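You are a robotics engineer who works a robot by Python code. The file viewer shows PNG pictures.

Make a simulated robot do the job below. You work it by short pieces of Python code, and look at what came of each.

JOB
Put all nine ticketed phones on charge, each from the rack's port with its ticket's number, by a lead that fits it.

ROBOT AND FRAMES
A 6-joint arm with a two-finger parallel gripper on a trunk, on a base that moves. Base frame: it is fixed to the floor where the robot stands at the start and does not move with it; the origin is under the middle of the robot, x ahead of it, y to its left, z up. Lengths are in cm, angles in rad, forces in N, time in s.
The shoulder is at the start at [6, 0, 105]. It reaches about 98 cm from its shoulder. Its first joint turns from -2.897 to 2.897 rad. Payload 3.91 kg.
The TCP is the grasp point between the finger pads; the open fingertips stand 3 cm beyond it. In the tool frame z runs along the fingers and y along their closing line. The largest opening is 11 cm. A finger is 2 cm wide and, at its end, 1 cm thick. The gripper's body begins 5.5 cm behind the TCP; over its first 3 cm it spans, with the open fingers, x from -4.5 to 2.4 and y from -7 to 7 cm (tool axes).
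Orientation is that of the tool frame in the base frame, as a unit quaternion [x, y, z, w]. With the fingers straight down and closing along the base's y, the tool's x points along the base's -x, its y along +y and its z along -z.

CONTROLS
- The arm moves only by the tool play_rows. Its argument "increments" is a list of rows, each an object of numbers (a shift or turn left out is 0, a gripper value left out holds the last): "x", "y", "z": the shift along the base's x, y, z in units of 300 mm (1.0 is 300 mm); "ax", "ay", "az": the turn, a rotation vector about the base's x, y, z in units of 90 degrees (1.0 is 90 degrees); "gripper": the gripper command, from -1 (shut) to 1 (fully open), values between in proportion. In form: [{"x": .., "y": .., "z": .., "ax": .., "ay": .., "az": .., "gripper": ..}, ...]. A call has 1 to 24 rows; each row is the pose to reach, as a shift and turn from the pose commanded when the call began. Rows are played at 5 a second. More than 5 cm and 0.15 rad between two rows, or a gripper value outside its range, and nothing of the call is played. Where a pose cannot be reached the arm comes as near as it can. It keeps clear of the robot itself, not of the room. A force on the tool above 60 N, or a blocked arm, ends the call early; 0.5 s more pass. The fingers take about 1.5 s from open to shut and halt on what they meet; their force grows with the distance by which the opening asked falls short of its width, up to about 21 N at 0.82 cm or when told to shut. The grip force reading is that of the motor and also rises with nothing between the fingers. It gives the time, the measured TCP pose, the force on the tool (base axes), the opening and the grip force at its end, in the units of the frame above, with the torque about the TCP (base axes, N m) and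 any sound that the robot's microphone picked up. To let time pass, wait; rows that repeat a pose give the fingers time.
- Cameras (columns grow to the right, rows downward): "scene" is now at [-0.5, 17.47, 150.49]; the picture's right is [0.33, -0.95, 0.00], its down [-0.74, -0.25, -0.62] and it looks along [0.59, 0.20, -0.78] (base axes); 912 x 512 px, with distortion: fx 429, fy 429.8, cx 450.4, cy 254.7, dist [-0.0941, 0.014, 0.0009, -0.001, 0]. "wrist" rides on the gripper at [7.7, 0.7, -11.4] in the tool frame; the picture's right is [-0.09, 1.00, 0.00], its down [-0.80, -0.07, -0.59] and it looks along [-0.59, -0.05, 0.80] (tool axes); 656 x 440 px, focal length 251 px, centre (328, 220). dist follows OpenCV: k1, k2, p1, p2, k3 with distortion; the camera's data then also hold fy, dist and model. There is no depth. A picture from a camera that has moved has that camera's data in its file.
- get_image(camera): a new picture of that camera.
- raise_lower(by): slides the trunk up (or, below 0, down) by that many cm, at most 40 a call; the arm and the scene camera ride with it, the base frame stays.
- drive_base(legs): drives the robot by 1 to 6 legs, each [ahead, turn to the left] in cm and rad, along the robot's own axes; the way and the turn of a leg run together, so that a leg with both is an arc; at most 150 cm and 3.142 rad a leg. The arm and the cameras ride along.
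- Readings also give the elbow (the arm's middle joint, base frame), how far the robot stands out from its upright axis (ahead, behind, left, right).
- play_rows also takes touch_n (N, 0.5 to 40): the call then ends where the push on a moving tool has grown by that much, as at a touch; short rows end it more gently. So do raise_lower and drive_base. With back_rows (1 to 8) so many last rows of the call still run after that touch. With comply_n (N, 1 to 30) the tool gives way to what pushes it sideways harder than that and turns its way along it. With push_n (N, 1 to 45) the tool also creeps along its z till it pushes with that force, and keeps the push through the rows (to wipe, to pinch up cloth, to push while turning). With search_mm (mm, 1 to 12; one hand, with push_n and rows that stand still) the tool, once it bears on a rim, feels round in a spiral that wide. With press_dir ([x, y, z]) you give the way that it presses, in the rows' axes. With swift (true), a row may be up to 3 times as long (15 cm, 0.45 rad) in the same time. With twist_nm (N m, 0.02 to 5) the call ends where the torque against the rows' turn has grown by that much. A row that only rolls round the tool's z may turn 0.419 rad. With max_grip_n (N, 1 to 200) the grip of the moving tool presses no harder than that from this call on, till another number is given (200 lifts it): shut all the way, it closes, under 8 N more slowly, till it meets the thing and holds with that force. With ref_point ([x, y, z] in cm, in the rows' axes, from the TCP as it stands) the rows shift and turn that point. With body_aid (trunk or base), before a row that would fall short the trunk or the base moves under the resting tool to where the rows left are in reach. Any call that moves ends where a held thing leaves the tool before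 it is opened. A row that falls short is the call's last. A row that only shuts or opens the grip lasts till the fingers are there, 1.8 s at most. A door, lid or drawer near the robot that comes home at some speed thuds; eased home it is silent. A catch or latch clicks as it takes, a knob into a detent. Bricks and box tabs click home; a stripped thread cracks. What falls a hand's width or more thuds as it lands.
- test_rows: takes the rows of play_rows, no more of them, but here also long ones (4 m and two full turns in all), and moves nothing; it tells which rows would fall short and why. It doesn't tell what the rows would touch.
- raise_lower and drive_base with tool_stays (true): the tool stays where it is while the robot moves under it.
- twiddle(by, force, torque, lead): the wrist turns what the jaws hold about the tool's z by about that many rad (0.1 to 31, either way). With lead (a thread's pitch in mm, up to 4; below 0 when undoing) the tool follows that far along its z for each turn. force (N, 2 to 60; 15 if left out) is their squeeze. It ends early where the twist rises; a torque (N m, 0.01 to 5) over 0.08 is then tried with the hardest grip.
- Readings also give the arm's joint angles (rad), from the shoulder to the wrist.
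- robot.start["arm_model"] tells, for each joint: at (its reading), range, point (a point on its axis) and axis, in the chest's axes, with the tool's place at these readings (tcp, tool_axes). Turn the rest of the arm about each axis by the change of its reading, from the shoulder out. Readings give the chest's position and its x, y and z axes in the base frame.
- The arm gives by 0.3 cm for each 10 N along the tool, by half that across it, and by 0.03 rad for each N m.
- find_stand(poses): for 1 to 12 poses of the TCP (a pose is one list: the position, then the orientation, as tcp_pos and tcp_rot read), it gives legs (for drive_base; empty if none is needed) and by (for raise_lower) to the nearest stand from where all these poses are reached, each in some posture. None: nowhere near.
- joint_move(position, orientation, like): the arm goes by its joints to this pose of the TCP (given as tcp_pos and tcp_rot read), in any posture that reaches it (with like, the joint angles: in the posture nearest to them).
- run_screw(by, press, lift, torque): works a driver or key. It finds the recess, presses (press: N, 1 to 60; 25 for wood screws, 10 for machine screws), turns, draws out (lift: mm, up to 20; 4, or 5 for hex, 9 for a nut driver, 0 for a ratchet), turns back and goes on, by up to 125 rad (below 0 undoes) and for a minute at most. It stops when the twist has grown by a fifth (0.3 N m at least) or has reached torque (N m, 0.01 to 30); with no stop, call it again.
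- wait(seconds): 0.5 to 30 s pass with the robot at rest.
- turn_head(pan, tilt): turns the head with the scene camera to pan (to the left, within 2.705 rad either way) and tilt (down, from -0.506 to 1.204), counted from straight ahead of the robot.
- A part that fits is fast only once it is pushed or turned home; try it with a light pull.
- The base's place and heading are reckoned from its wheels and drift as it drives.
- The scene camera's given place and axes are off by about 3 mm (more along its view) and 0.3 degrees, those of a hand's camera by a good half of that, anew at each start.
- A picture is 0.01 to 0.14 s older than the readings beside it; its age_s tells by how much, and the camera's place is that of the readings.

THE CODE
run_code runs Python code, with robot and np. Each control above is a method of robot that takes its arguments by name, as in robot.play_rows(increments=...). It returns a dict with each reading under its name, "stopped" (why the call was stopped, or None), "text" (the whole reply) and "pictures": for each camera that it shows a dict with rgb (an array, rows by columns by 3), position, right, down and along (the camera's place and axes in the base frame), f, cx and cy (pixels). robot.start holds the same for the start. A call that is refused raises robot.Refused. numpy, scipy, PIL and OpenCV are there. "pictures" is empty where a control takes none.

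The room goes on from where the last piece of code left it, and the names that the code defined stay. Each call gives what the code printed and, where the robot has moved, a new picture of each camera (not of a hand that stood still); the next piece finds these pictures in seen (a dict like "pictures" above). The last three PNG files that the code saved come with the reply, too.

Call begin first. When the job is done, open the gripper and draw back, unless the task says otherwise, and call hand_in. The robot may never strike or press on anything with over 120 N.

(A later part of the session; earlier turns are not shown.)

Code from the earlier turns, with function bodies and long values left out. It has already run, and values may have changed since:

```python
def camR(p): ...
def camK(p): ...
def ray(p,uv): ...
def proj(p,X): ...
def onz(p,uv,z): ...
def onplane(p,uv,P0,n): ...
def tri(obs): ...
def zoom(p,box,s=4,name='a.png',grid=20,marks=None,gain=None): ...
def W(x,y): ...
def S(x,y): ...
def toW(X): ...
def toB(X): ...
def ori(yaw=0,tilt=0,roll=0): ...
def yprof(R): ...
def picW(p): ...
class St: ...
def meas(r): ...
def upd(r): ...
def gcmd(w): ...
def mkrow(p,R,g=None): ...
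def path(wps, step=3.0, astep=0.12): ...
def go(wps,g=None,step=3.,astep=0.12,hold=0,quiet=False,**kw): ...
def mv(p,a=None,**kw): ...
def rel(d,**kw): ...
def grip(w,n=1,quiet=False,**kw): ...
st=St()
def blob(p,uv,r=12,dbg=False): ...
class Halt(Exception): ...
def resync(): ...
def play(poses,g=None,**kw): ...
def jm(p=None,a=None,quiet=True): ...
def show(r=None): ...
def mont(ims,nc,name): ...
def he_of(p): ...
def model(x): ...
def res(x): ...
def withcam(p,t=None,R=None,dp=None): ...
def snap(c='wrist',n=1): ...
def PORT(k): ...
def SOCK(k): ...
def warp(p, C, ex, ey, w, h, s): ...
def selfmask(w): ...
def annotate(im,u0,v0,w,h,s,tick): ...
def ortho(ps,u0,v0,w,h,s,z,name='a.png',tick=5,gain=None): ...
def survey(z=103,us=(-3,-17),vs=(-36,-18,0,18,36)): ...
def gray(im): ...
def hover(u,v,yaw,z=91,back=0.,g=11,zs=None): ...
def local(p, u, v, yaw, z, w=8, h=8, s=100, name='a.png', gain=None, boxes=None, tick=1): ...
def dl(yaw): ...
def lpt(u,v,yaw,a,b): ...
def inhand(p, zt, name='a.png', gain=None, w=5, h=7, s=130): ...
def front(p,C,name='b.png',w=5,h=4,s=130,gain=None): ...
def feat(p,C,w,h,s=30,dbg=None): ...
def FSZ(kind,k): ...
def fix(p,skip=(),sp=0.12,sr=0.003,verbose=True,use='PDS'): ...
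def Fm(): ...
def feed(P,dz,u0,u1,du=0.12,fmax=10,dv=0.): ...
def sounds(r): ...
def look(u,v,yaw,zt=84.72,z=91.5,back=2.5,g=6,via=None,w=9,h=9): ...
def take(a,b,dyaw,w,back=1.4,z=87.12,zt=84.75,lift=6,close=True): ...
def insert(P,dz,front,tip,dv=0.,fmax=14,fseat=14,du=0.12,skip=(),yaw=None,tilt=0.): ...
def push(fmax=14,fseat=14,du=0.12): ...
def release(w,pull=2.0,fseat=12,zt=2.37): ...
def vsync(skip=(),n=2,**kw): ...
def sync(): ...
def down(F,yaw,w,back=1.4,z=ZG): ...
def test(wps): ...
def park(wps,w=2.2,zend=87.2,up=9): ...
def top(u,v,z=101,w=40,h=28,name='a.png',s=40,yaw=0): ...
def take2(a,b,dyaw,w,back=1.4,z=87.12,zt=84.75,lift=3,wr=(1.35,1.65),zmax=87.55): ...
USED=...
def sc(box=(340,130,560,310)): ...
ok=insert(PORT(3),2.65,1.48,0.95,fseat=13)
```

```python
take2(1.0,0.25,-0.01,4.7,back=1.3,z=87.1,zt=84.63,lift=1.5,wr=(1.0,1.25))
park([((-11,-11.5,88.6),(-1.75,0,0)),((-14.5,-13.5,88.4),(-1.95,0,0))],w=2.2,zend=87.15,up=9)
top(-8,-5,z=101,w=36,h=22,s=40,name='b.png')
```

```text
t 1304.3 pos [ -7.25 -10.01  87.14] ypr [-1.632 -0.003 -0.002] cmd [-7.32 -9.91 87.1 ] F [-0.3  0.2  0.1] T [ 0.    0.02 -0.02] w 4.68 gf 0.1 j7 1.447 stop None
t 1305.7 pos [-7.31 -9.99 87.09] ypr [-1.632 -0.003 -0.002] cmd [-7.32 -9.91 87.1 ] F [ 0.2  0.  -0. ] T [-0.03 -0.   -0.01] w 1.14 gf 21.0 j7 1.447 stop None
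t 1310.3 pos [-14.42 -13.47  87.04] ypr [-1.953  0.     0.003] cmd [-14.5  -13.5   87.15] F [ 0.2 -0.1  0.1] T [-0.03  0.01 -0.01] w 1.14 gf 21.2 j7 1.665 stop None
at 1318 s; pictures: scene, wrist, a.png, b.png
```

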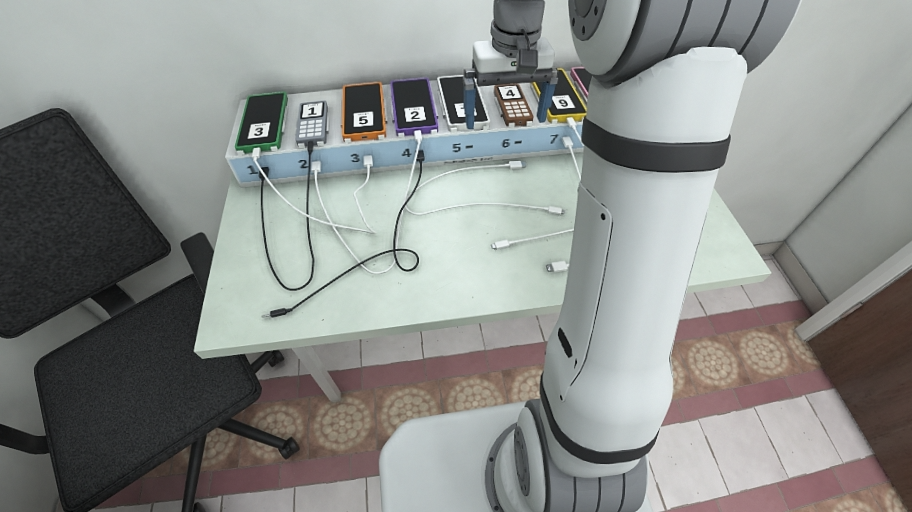

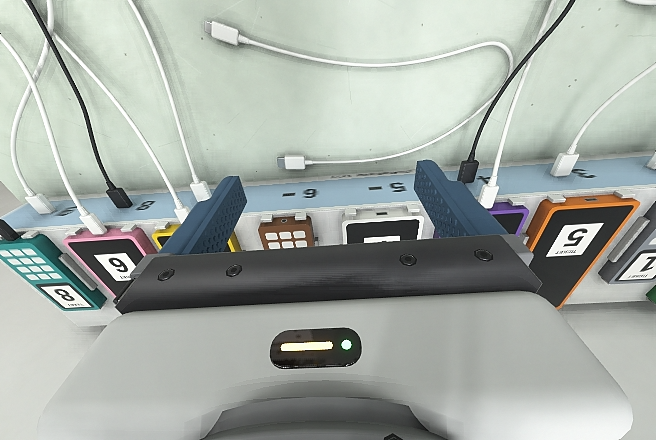

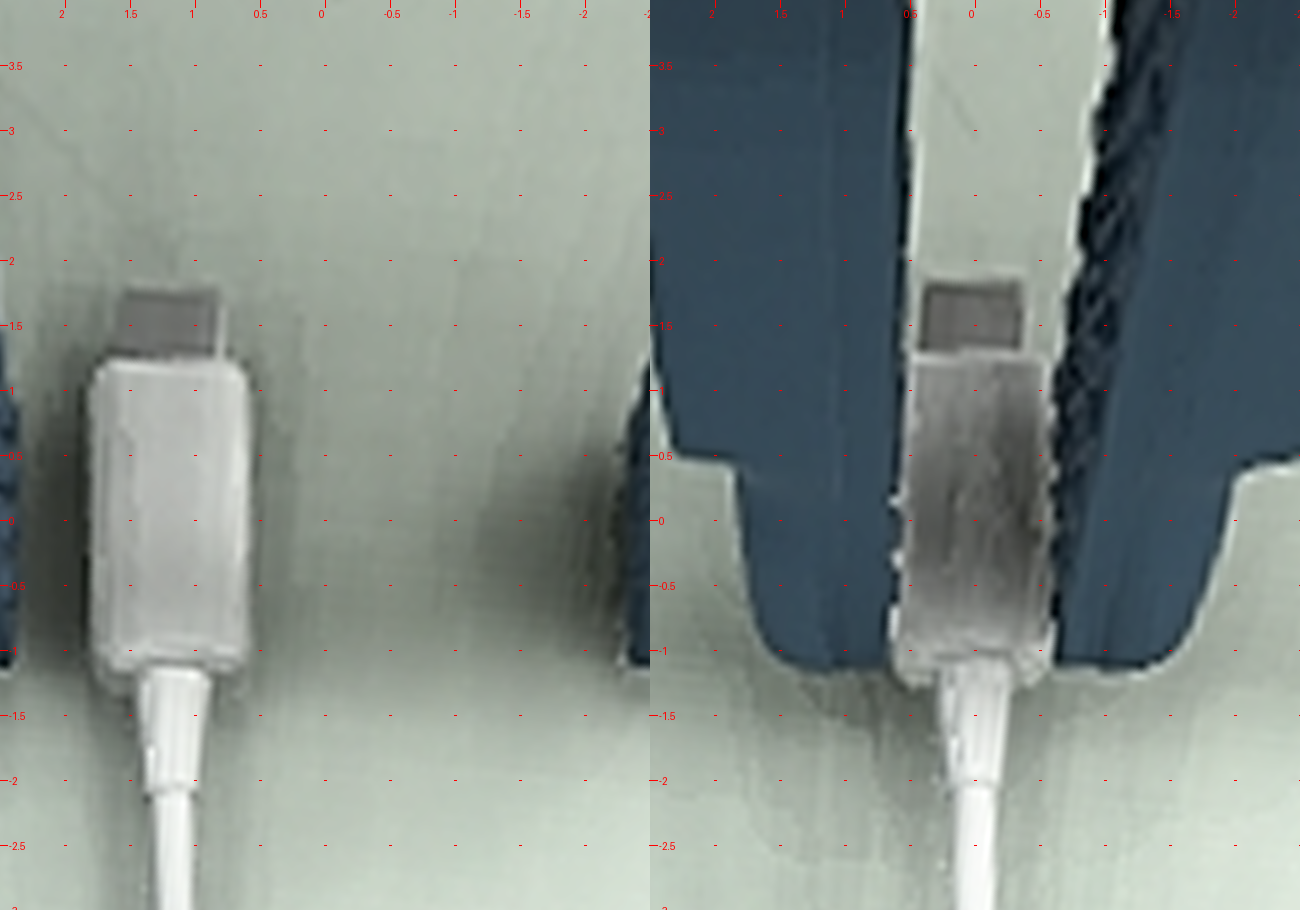

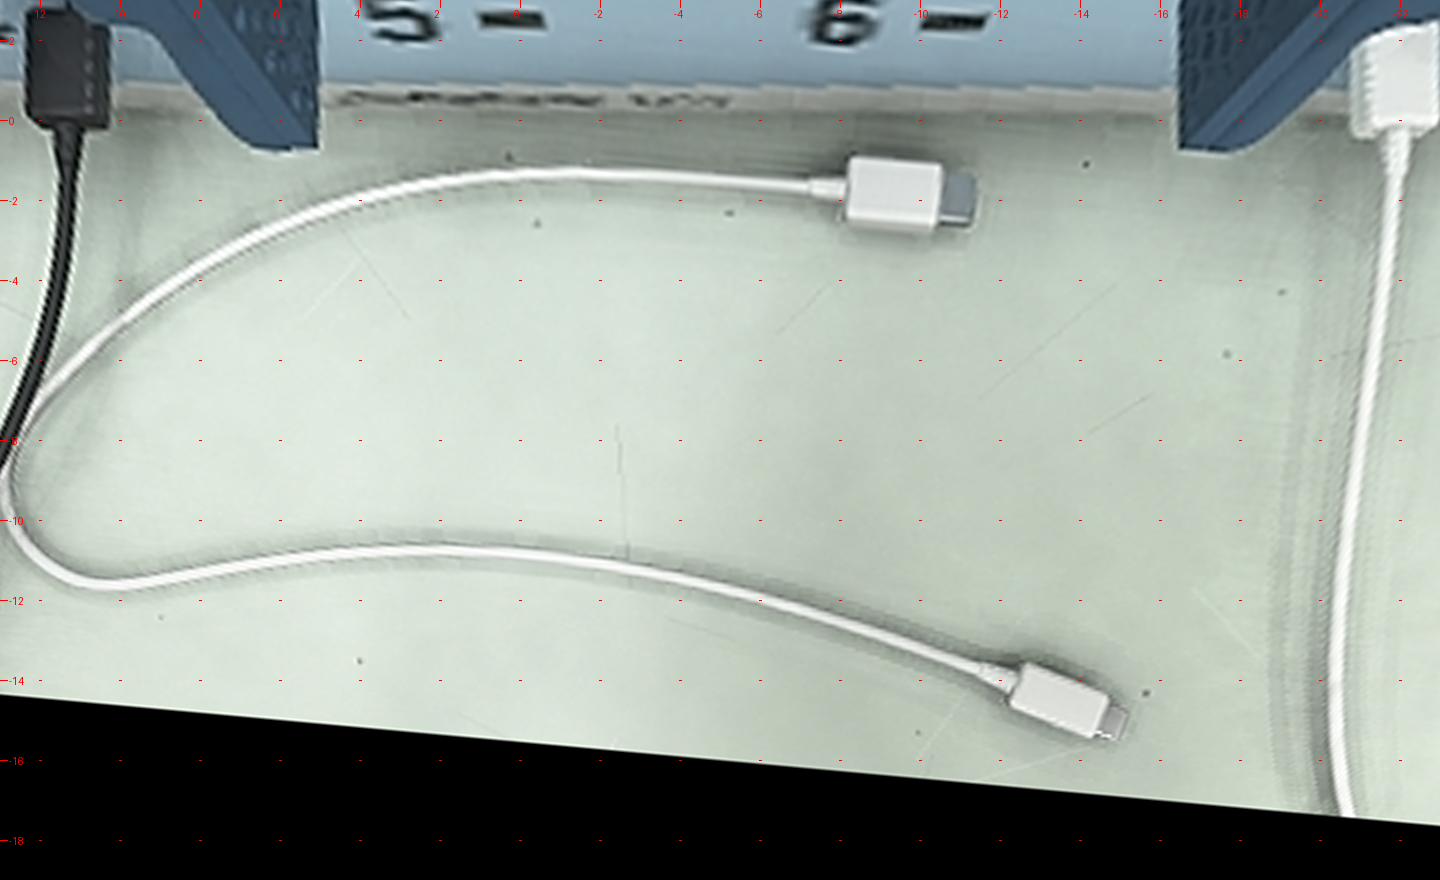

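```python
mv((-2.4,-9.3,97),(0,0,0),g=0,hold=5,quiet=True)
mv((-2.4,-9.3,90),step=1.0,touch_n=3,hold=1)
mv((-2.4,-9.3,88.2),step=0.5,touch_n=3,hold=2)
r=mv((-2.4,-9.3,87.55),step=0.1,touch_n=2.0,hold=2)
upd(robot.wait(seconds=0.5)); show()
```

```text
t 1323.1 pos [-2.36 -9.36 89.98] ypr [-0.004 -0.005  0.006] cmd [-2.4 -9.3 90. ] F [ 0.2  0.5 -0.2] T [-0.01 -0.01  0.01] w 0.01 gf 17.3 j7 -0.154 stop None
t 1324.4 pos [-2.44 -9.28 88.36] ypr [-0.004 -0.005  0.006] cmd [-2.4 -9.3 88.2] F [ 0.3 -0.3 -0. ] T [ 0.03 -0.01  0.03] w 0.01 gf 16.5 j7 -0.154 stop None
t 1326.0 pos [-2.33 -9.39 87.8 ] ypr [-0.004 -0.005  0.006] cmd [-2.33 -9.39 87.8 ] F [-0.2 -0.2  0.8] T [-0.03 -0.    0.02] w 0.01 gf 16.1 j7 -0.154 stop stopped in row 5: the force on the tool changed by as much as was asked; the commanded pose now lies on the row's line, as far along as the tool got
    stopped in row 5: the force on the tool changed by as much as was asked; the commanded pose now lies on the row's line, as far along as the tool got
t 1326.5 pos [-2.33 -9.39 87.8 ] ypr [-0.004 -0.005  0.006] cmd [-2.33 -9.39 87.8 ] F [-0.4 -0.   1. ] T [ 0.01  0.01 -0.03] w 0.01 gf 16.1 j7 -0.154 stop None
at 1326 s; pictures: scene, wrist
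```

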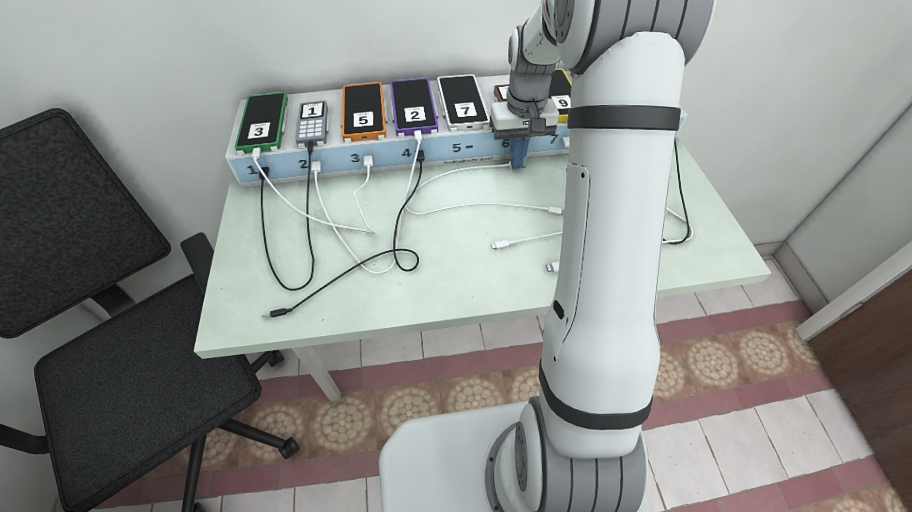

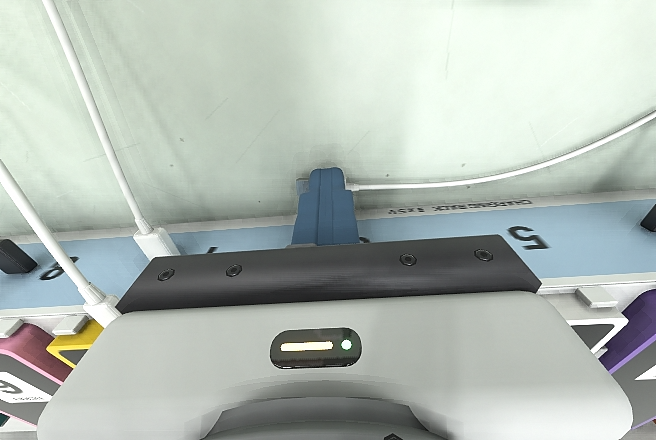

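```python
p0=st.p.copy()
r=mv((p0[0]-2.0,p0[1],p0[2]),step=0.2,push_n=3,hold=1)
print(r['text'][:600])
```

```text
t 1328.9 pos [-4.35 -9.43 87.89] ypr [0.002 0.001 0.004] cmd [-4.35 -9.43 87.89] F [1.6 0.2 2.7] T [-0.03 -0.06  0.01] w 0.01 gf 16.5 j7 -0.161 stop None
time: 1328.9
tcp_pos: [77.74, 26.2, 87.89]
tcp_rot: [-0.306, 0.952, 0.002, 0.0]
force: [1.2, 1.1, 2.7]
torque: [0.01, -0.07, 0.01]
grip_width: 0.01
gripper_force: 16.5
joint angles: [0.159, 0.485, 0.0, 1.794, 0.003, 0.86, -0.161]
elbow: [50.28, 12.77, 129.91]
joints allow a turn about the tool's z of: [3.142, -2.793]
trunk travel left (down, up): [-38.5, 22.5]
robot x, y, heading: [25.82, -0.75, 0.618]
stands out: [63.1, 26.0, 26.3, 26.3]
chest position: [25.74, -0.56, 95.92]
chest axes: [[0.814, 0.5808, -0.0002], [-0.5808, 0.814, 0.0], [0.0001, 0.0001, 1.0]]
head pan, tilt: [-0.15, 0.949]
at 1329 s; pictures: scene, wrist
```

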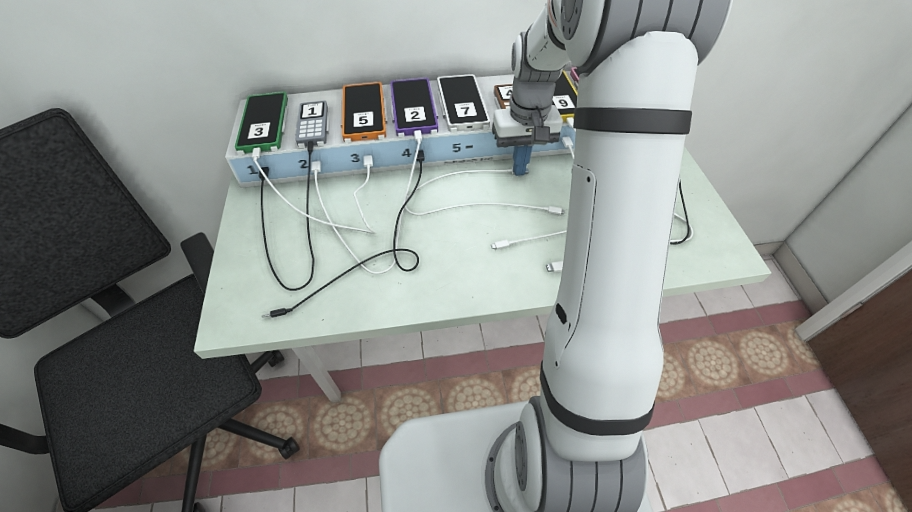

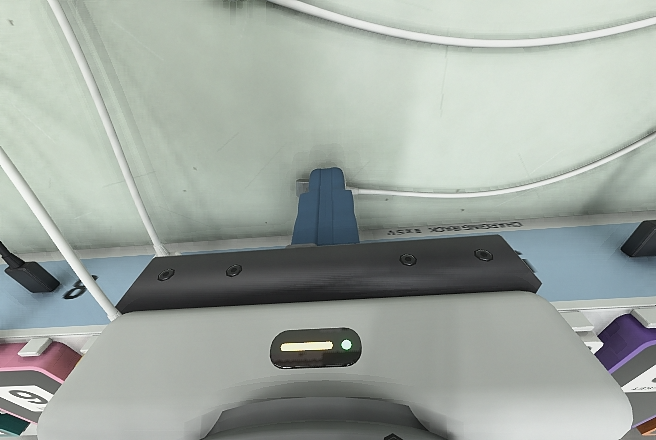

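```python
p0=st.p.copy()
r=mv((-8.8,-11.0,p0[2]),step=0.25,push_n=2.5,hold=1)
rel((0,0,4),step=0.8,quiet=True); mv((-9,-10,97),quiet=True); sync()
look(-8.2,-11,-1.6,zt=84.72,back=2.0,g=6,via=[((-8.5,-9,97),(-1.6,0,0))])
```

```text
t 1333.3 pos [ -8.87 -10.87  87.58] ypr [ 0. -0.  0.] cmd [ -8.87 -10.87  87.58] F [-0.2 -0.3 -0.6] T [-0.06 -0.    0.05] w 0.01 gf 15.9 j7 -0.206 stop None
at 1341 s; pictures: scene, wrist, a.png
```

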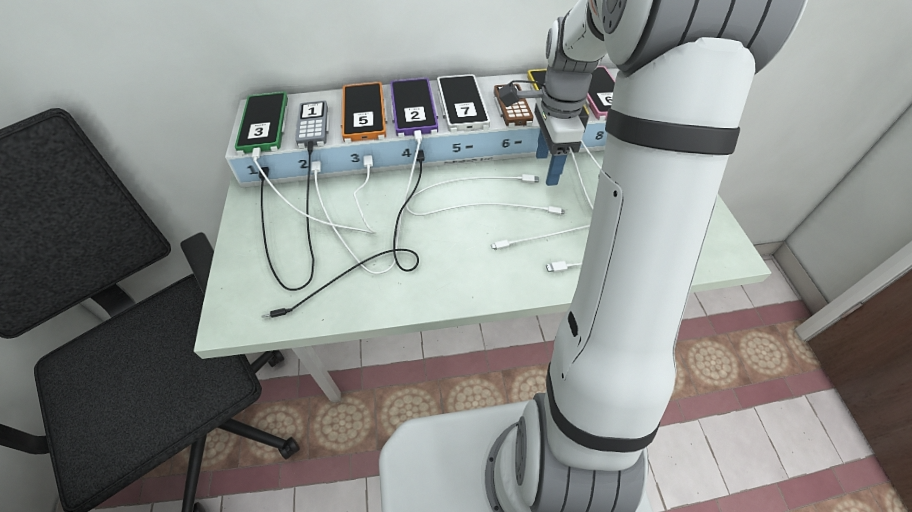

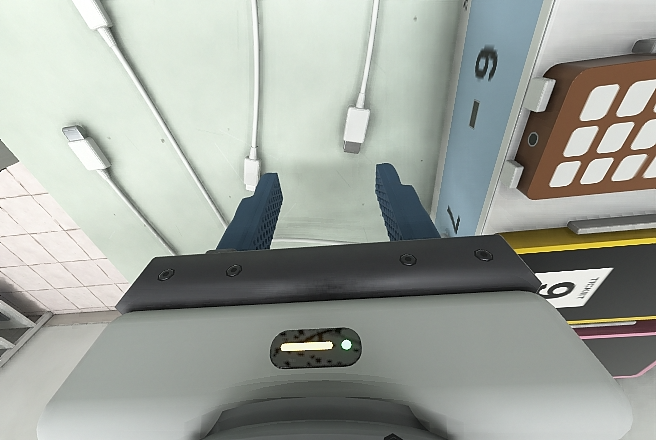

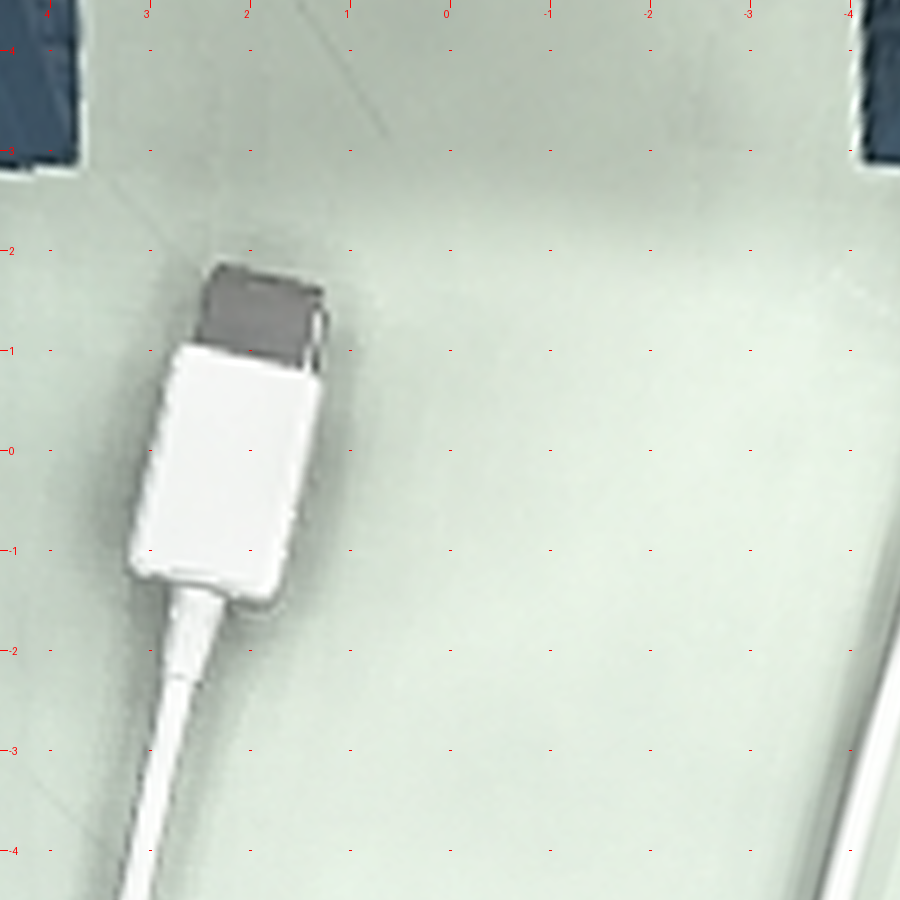

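```python
take2(0.61,0.61,-0.2,5.3,back=1.38,z=87.1,zt=84.75,lift=2)
```

```text
t 1345.7 pos [ -7.14 -10.26  87.1 ] ypr [-1.797 -0.001 -0.003] cmd [ -7.29 -10.28  87.1 ] F [0.1 0.1 0.2] T [-0.02  0.   -0.01] w 5.3 gf 0.2 j7 1.609 stop None
t 1347.1 pos [ -7.26 -10.21  87.02] ypr [-1.797 -0.001 -0.003] cmd [ -7.29 -10.28  87.1 ] F [ 0.2 -0.1 -0. ] T [-0.04 -0.01  0.01] w 1.51 gf 21.1 j7 1.609 stop None
at 1348 s; pictures: scene, wrist, a.png
```

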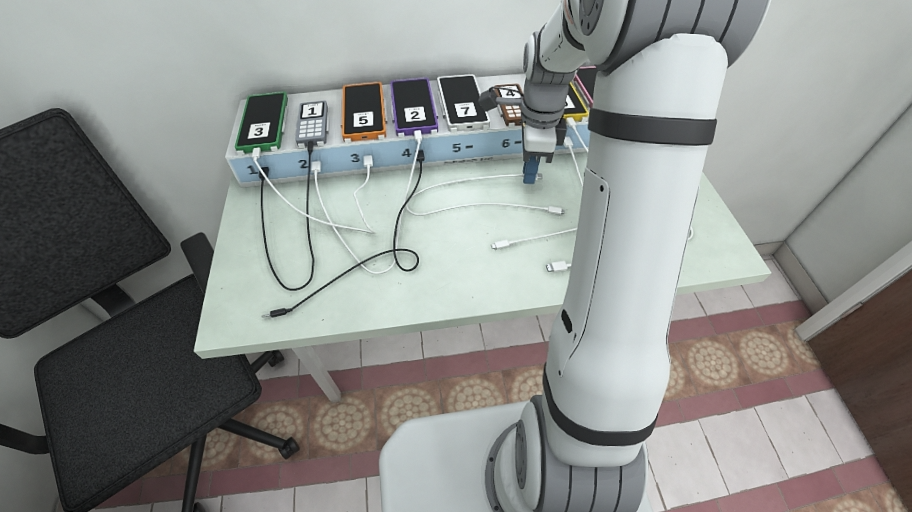

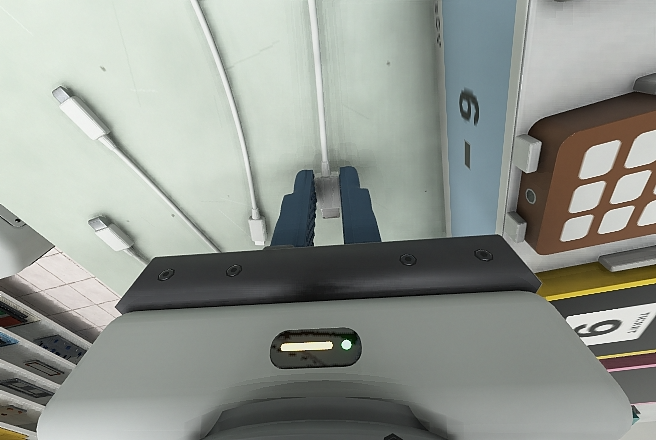

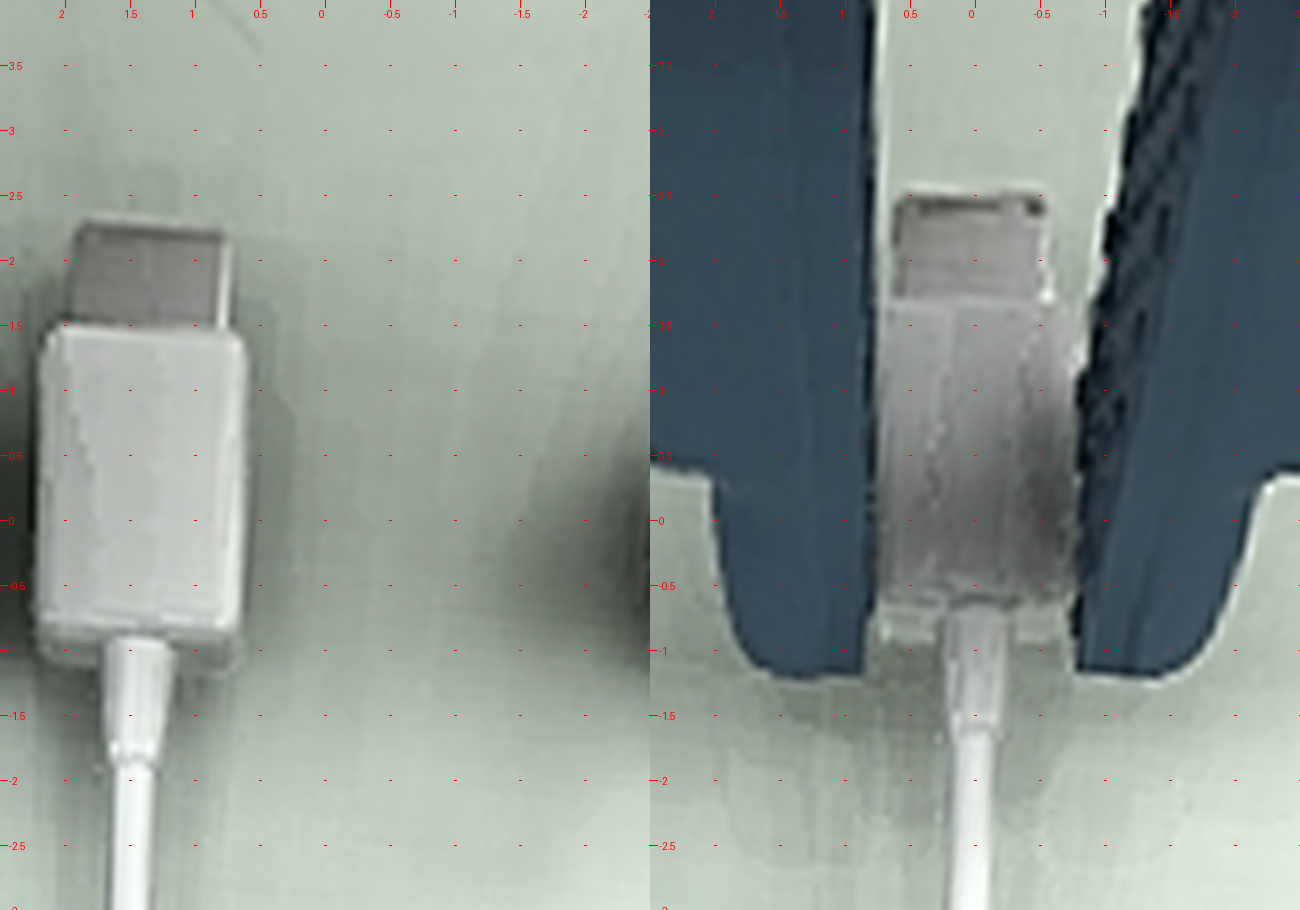

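```python
go([((-11,-10,95),(-1.3,0,0)),((-13,-5,98),(-0.4,0,0)),((-9,-0.4,96),(0,0,0)),((-4.6,-0.4,92),(0,0,0))],step=0.8,astep=0.08,hold=3)
inhand(snap(n=2),2.3)
```

```text
t 1356.8 pos [-4.62 -0.45 91.96] ypr [-0.006 -0.003  0.005] cmd [-4.6 -0.4 92. ] F [-0.1  0.2  0. ] T [-0.    0.01  0.  ] w 1.5 gf 20.5 j7 0.01 stop None
at 1357 s; pictures: scene, wrist, a.png
```

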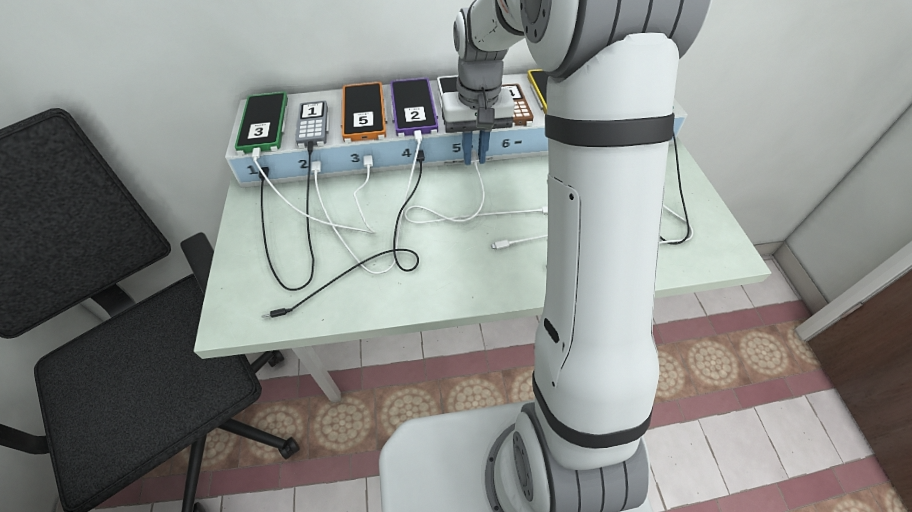

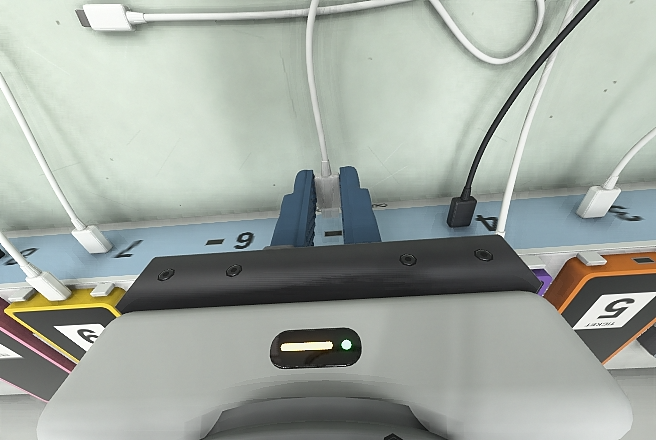

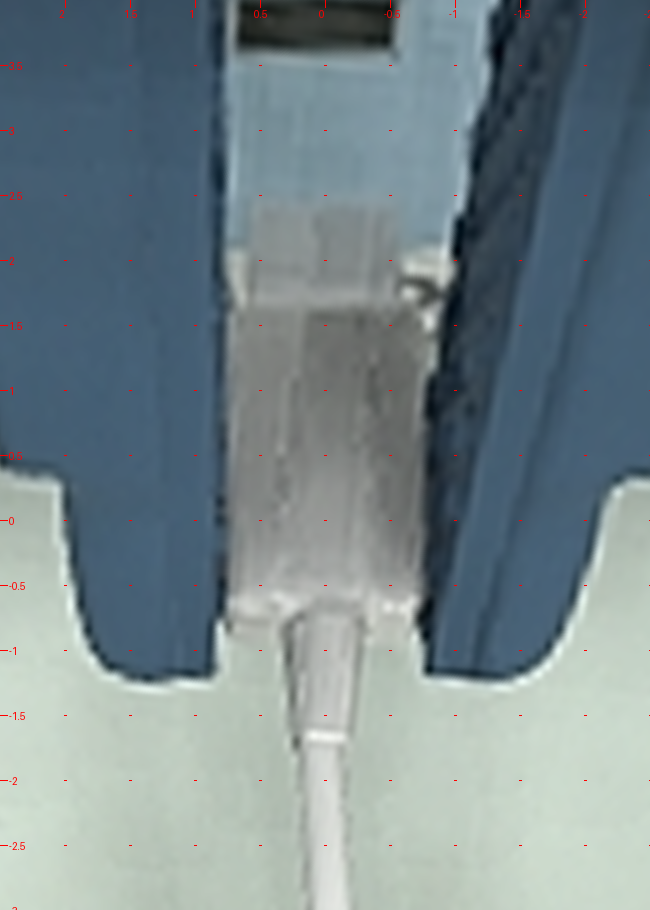

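```python
ok=insert(PORT(5),2.62,1.63,0.95,fseat=13)
print(ok)
```

```text
fix [-0.072  0.035 -0.054] [ 0.004  0.    -0.   ] D4(0.1,0.1) P5(-0.3,-0.0) P6(0.1,-0.1)
fix [-0.001 -0.026  0.051] [ 0.004 -0.001 -0.001] D4(0.2,0.1) P5(-0.3,0.0) P6(0.4,0.0) D6(-0.3,-0.1) D7(-0.0,0.0)
gap 1.08 meas 0.95 F [-0.2  0.1  0. ] dv 0.00 dz 2.62 w 1.5
gap 0.96 meas 0.89 F [-0.1 -0.  -0.5] dv 0.00 dz 2.62 w 1.5
gap 0.84 meas 0.88 F [-1.3  0.5  0.5] dv 0.00 dz 2.62 w 1.5
gap 0.72 meas 0.71 F [-2.6  0.5  0.6] dv 0.00 dz 2.62 w 1.5
gap 0.60 meas 0.70 F [-3.9  1.1  0.8] dv 0.00 dz 2.62 w 1.5
gap 0.48 meas 0.68 F [-5.6  1.   0.9] dv 0.01 dz 2.63 w 1.5
gap 0.36 meas 0.51 F [-7.1  1.1  1.5] dv 0.03 dz 2.65 w 1.5
gap 0.24 meas 0.49 F [-8.7 -0.6  0. ] dv 0.04 dz 2.68 w 1.5
gap 0.12 meas 0.46 F [-9.8 -1.  -0.1] dv 0.04 dz 2.68 w 1.5
gap -0.00 meas 0.27 F [-12.   -0.3   0. ] dv 0.03 dz 2.68 w 1.5
gap -0.12 meas 0.03 F [-8.9  0.1 -0.7] dv 0.03 dz 2.68 w 1.5 heard: snap
gap -0.24 meas -0.04 F [-8.8  1.  -1. ] dv 0.03 dz 2.66 w 1.5
gap -0.36 meas -0.11 F [-11.4  -0.1  -0.1] dv 0.04 dz 2.65 w 1.5
gap -0.48 meas -0.11 F [-12.8  -0.6  -0.6] dv 0.04 dz 2.65 w 1.5
gap -0.60 meas 0.02 F [-17.9   0.4   2.2] dv 0.04 dz 2.65 w 1.5
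True
at 1373 s; pictures: scene, wrist
```

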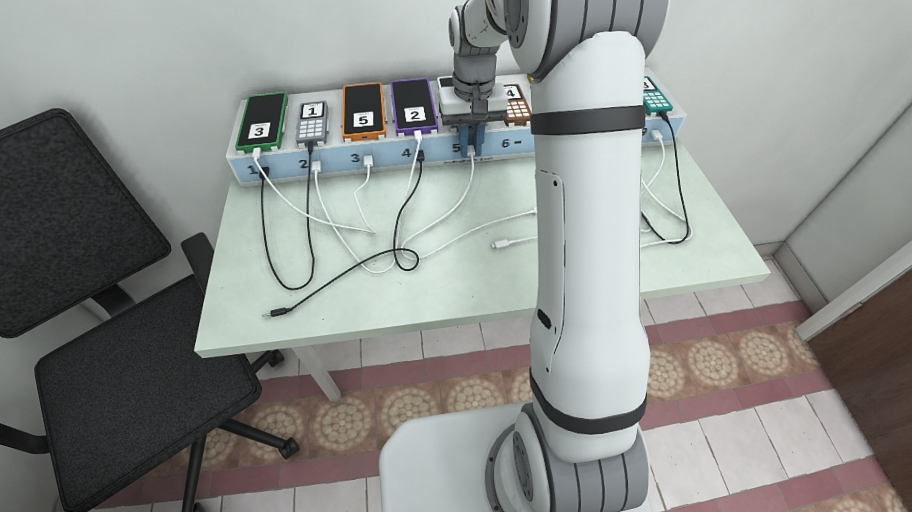

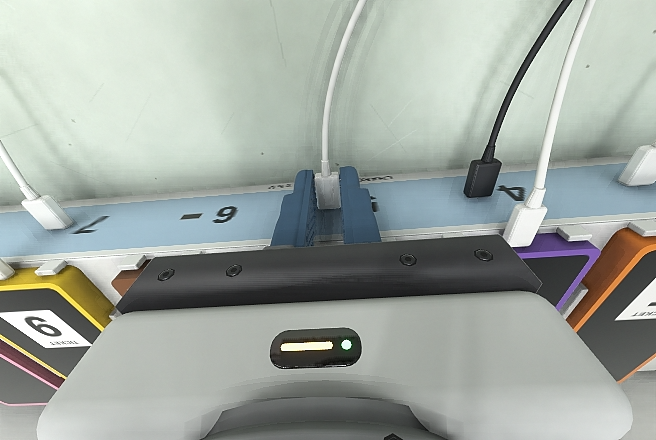

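```python
release(2.7); USED.append(('P',5))
mv((-9,0,104),quiet=True); sync()
ps=survey(us=(-19,),vs=(-14,0,14,28),z=105)
ortho(ps,-18,7,64,32,24,84.4,'a.png',tick=2)
```

```text
pull test held: True -0.45/0.03/-12.7 -0.30/0.04/-9.8 -0.15/0.06/-6.2 -0.00/0.06/-3.5 0.05/0.07/-0.9 0.10/0.07/-0.9 0.15/0.08/2.2 0.05/0.07/-0.4 -0.05/0.07/-3.8 -0.15/0.06/-5.6 -0.25/0.05/-7.9 -0.35/0.05/-10.1 -0.45/0.03/-12.3 -0.33/0.04/-10.2 -0.21/0.05/-7.9 -0.09/0.06/-5.8 -0.03/0.06/-3.4 0.03/0.07/-0.9
t 1393.1 pos [ -2.55  -0.21 102.98] ypr [-0.004  0.001  0.002] cmd [ -2.54  -0.36 103.  ] F [ 1.  -1.3  0.5] T [-0.01  0.01 -0.03] w 2.7 gf 0.0 j7 0.016 stop None
at 1400 s; pictures: scene, wrist, b.png, a.png
```

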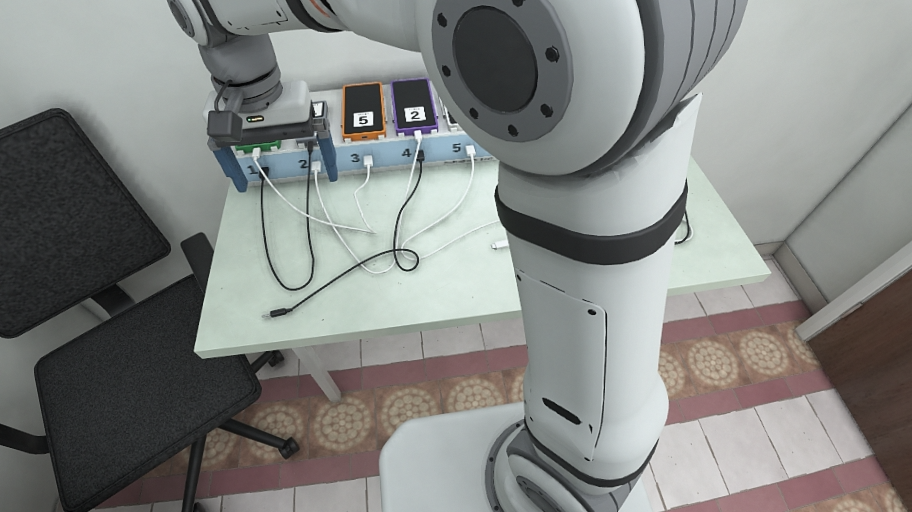

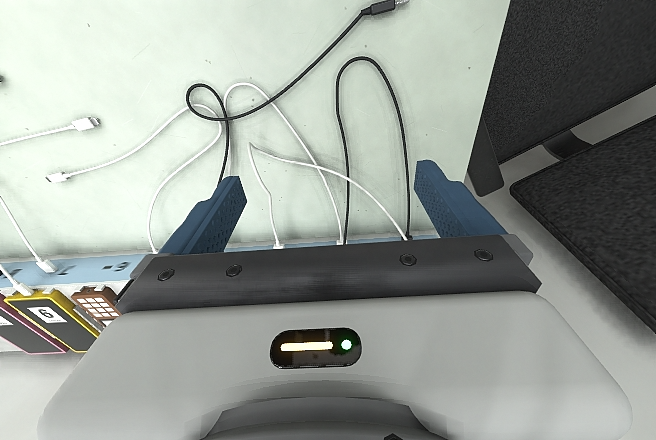

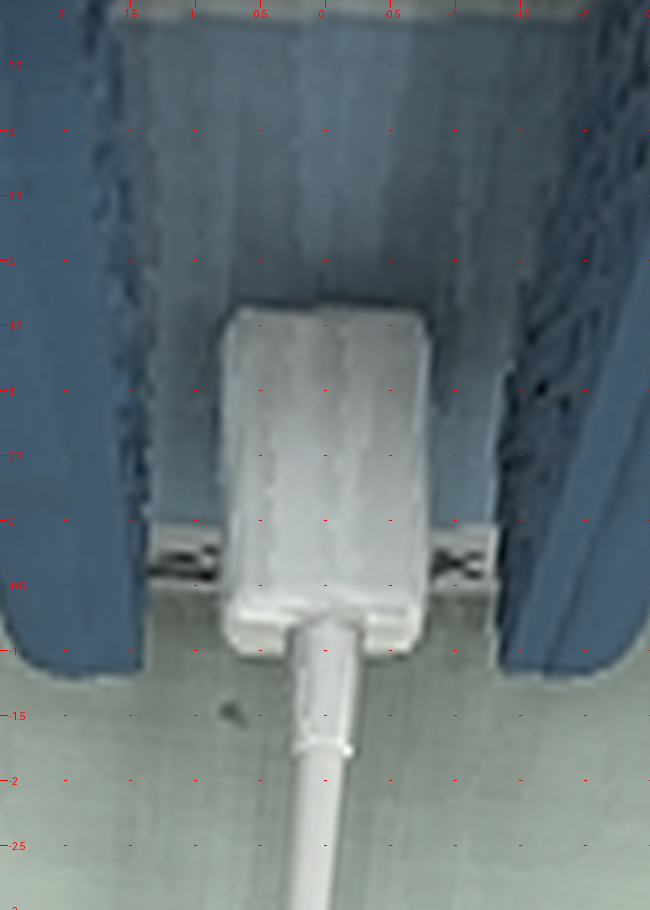

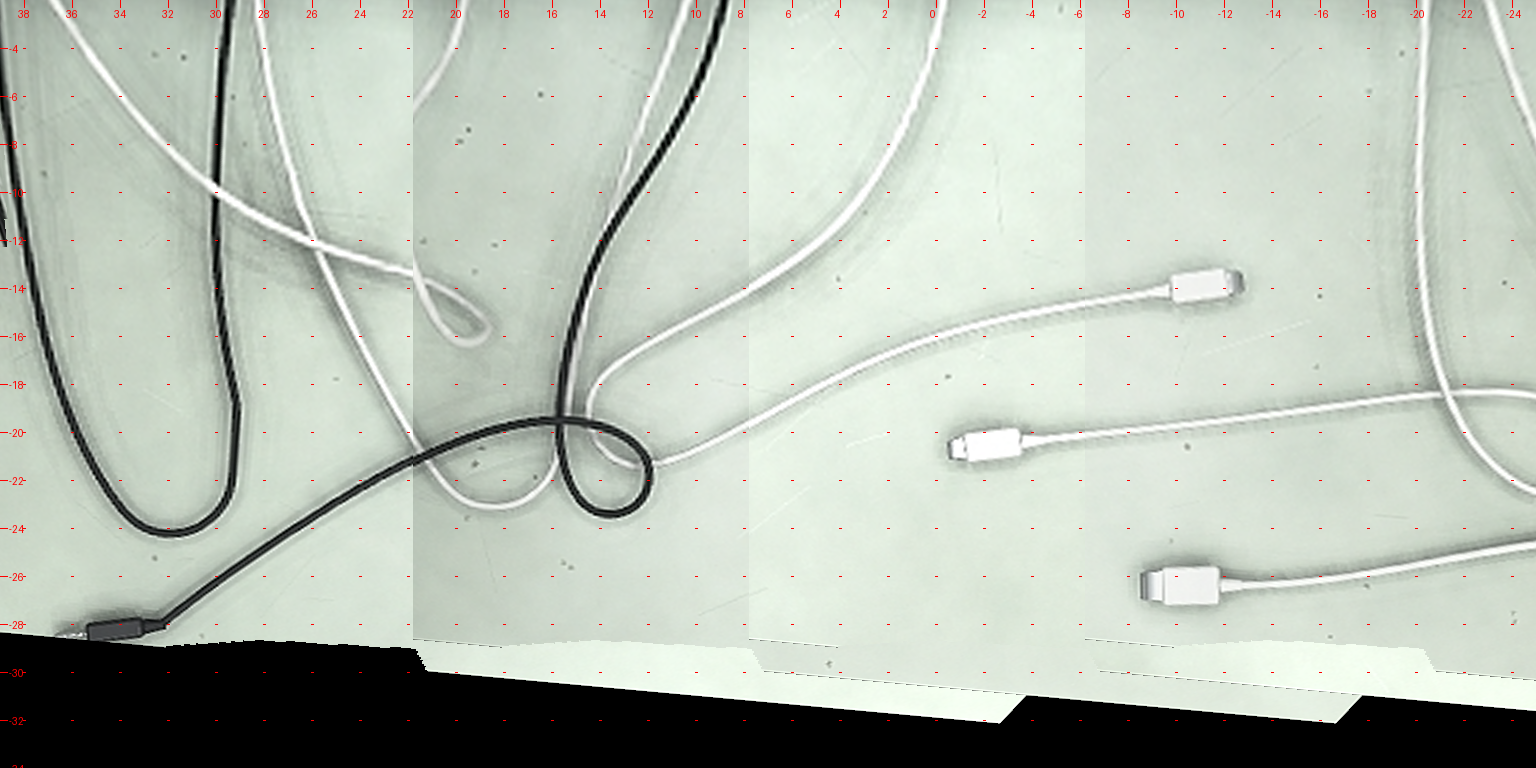

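```python
look(-13.9,-11,-1.45,zt=84.63,via=[((-15,-5,103),(-1.0,0,0))])
```

```text
at 1405 s; pictures: scene, wrist, a.png
```

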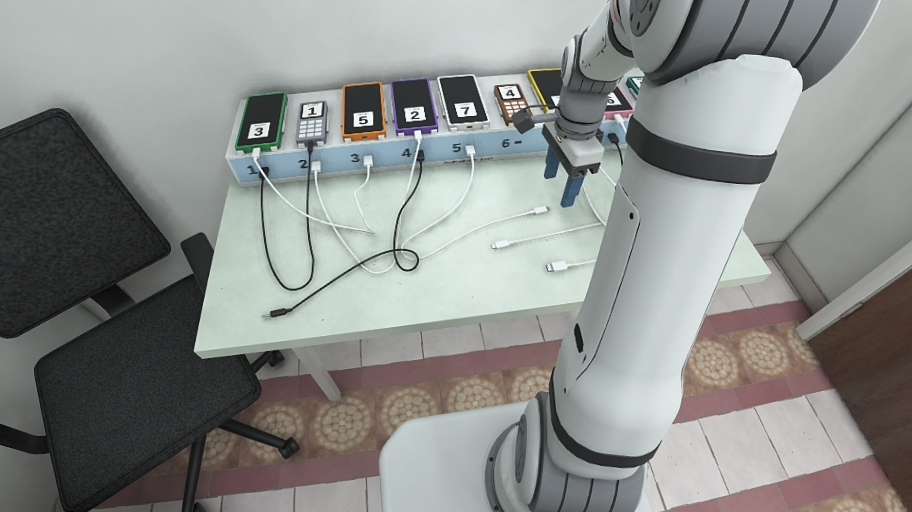

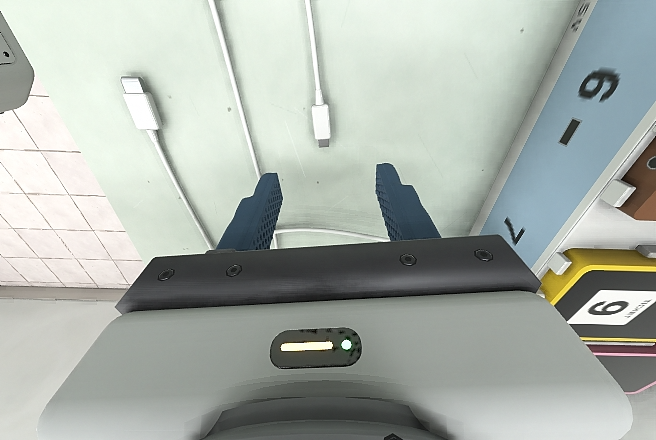

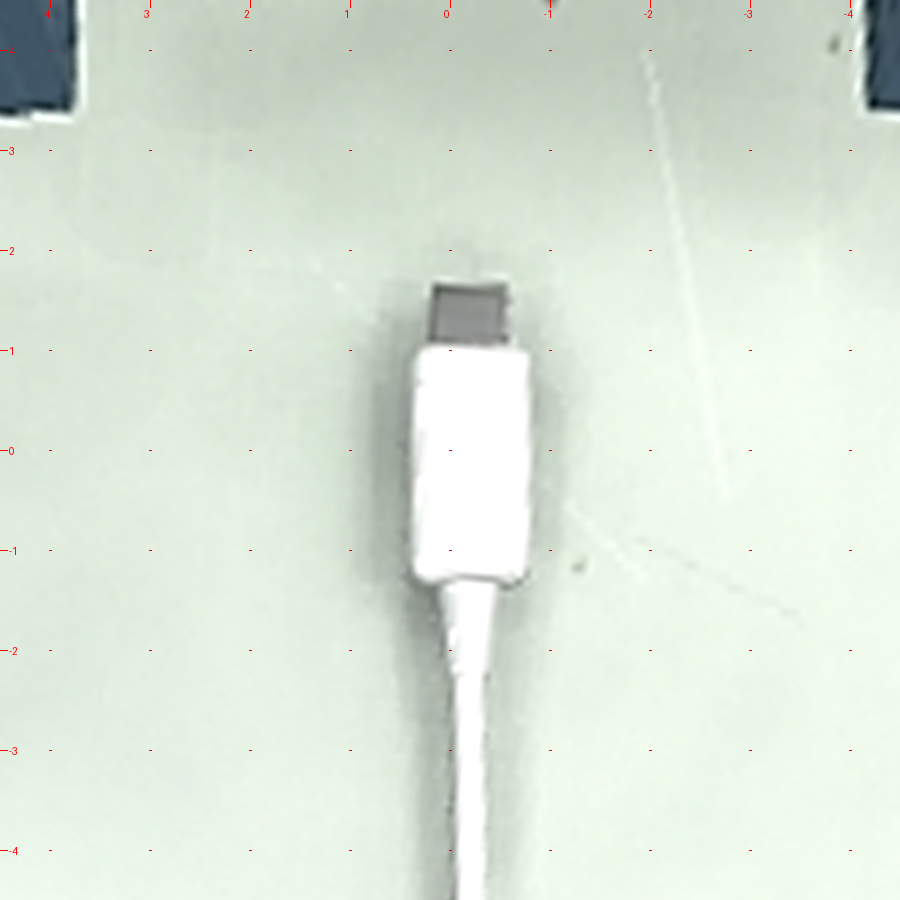

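```python
take2(1.04,-0.21,0.0,2.2,back=1.45,z=87.1,zt=84.63,lift=4,wr=(1.0,1.25))
go([((-15,-17,99),(-1.3,0,0)),((-14,-6,110),(-0.5,0,0)),((-11,10,109),(0,0,0)),((-7,18.8,102),(0,0,0)),((-4,18.8,96),(0,0,0))],step=1.0,astep=0.08,hold=3)
```

```text
t 1409.2 pos [-14.09 -10.61  87.12] ypr [-1.447 -0.003 -0.003] cmd [-14.16 -10.62  87.1 ] F [ 0.9 -0.5 -0.2] T [-0.02 -0.01  0.03] w 2.24 gf 0.0 j7 1.222 stop None
t 1410.3 pos [-14.07 -10.61  87.09] ypr [-1.447 -0.003 -0.003] cmd [-14.16 -10.62  87.1 ] F [-0.3  0.2 -0.2] T [0.   0.   0.02] w 1.15 gf 21.5 j7 1.222 stop None
t 1426.0 pos [-4.1  18.79 95.99] ypr [ 0.002  0.002 -0.001] cmd [-4.  18.8 96. ] F [ 0.3 -0.3 -0.5] T [-0.01 -0.    0.02] w 1.15 gf 21.4 j7 0.363 stop None
at 1426 s; pictures: scene, wrist, a.png
```

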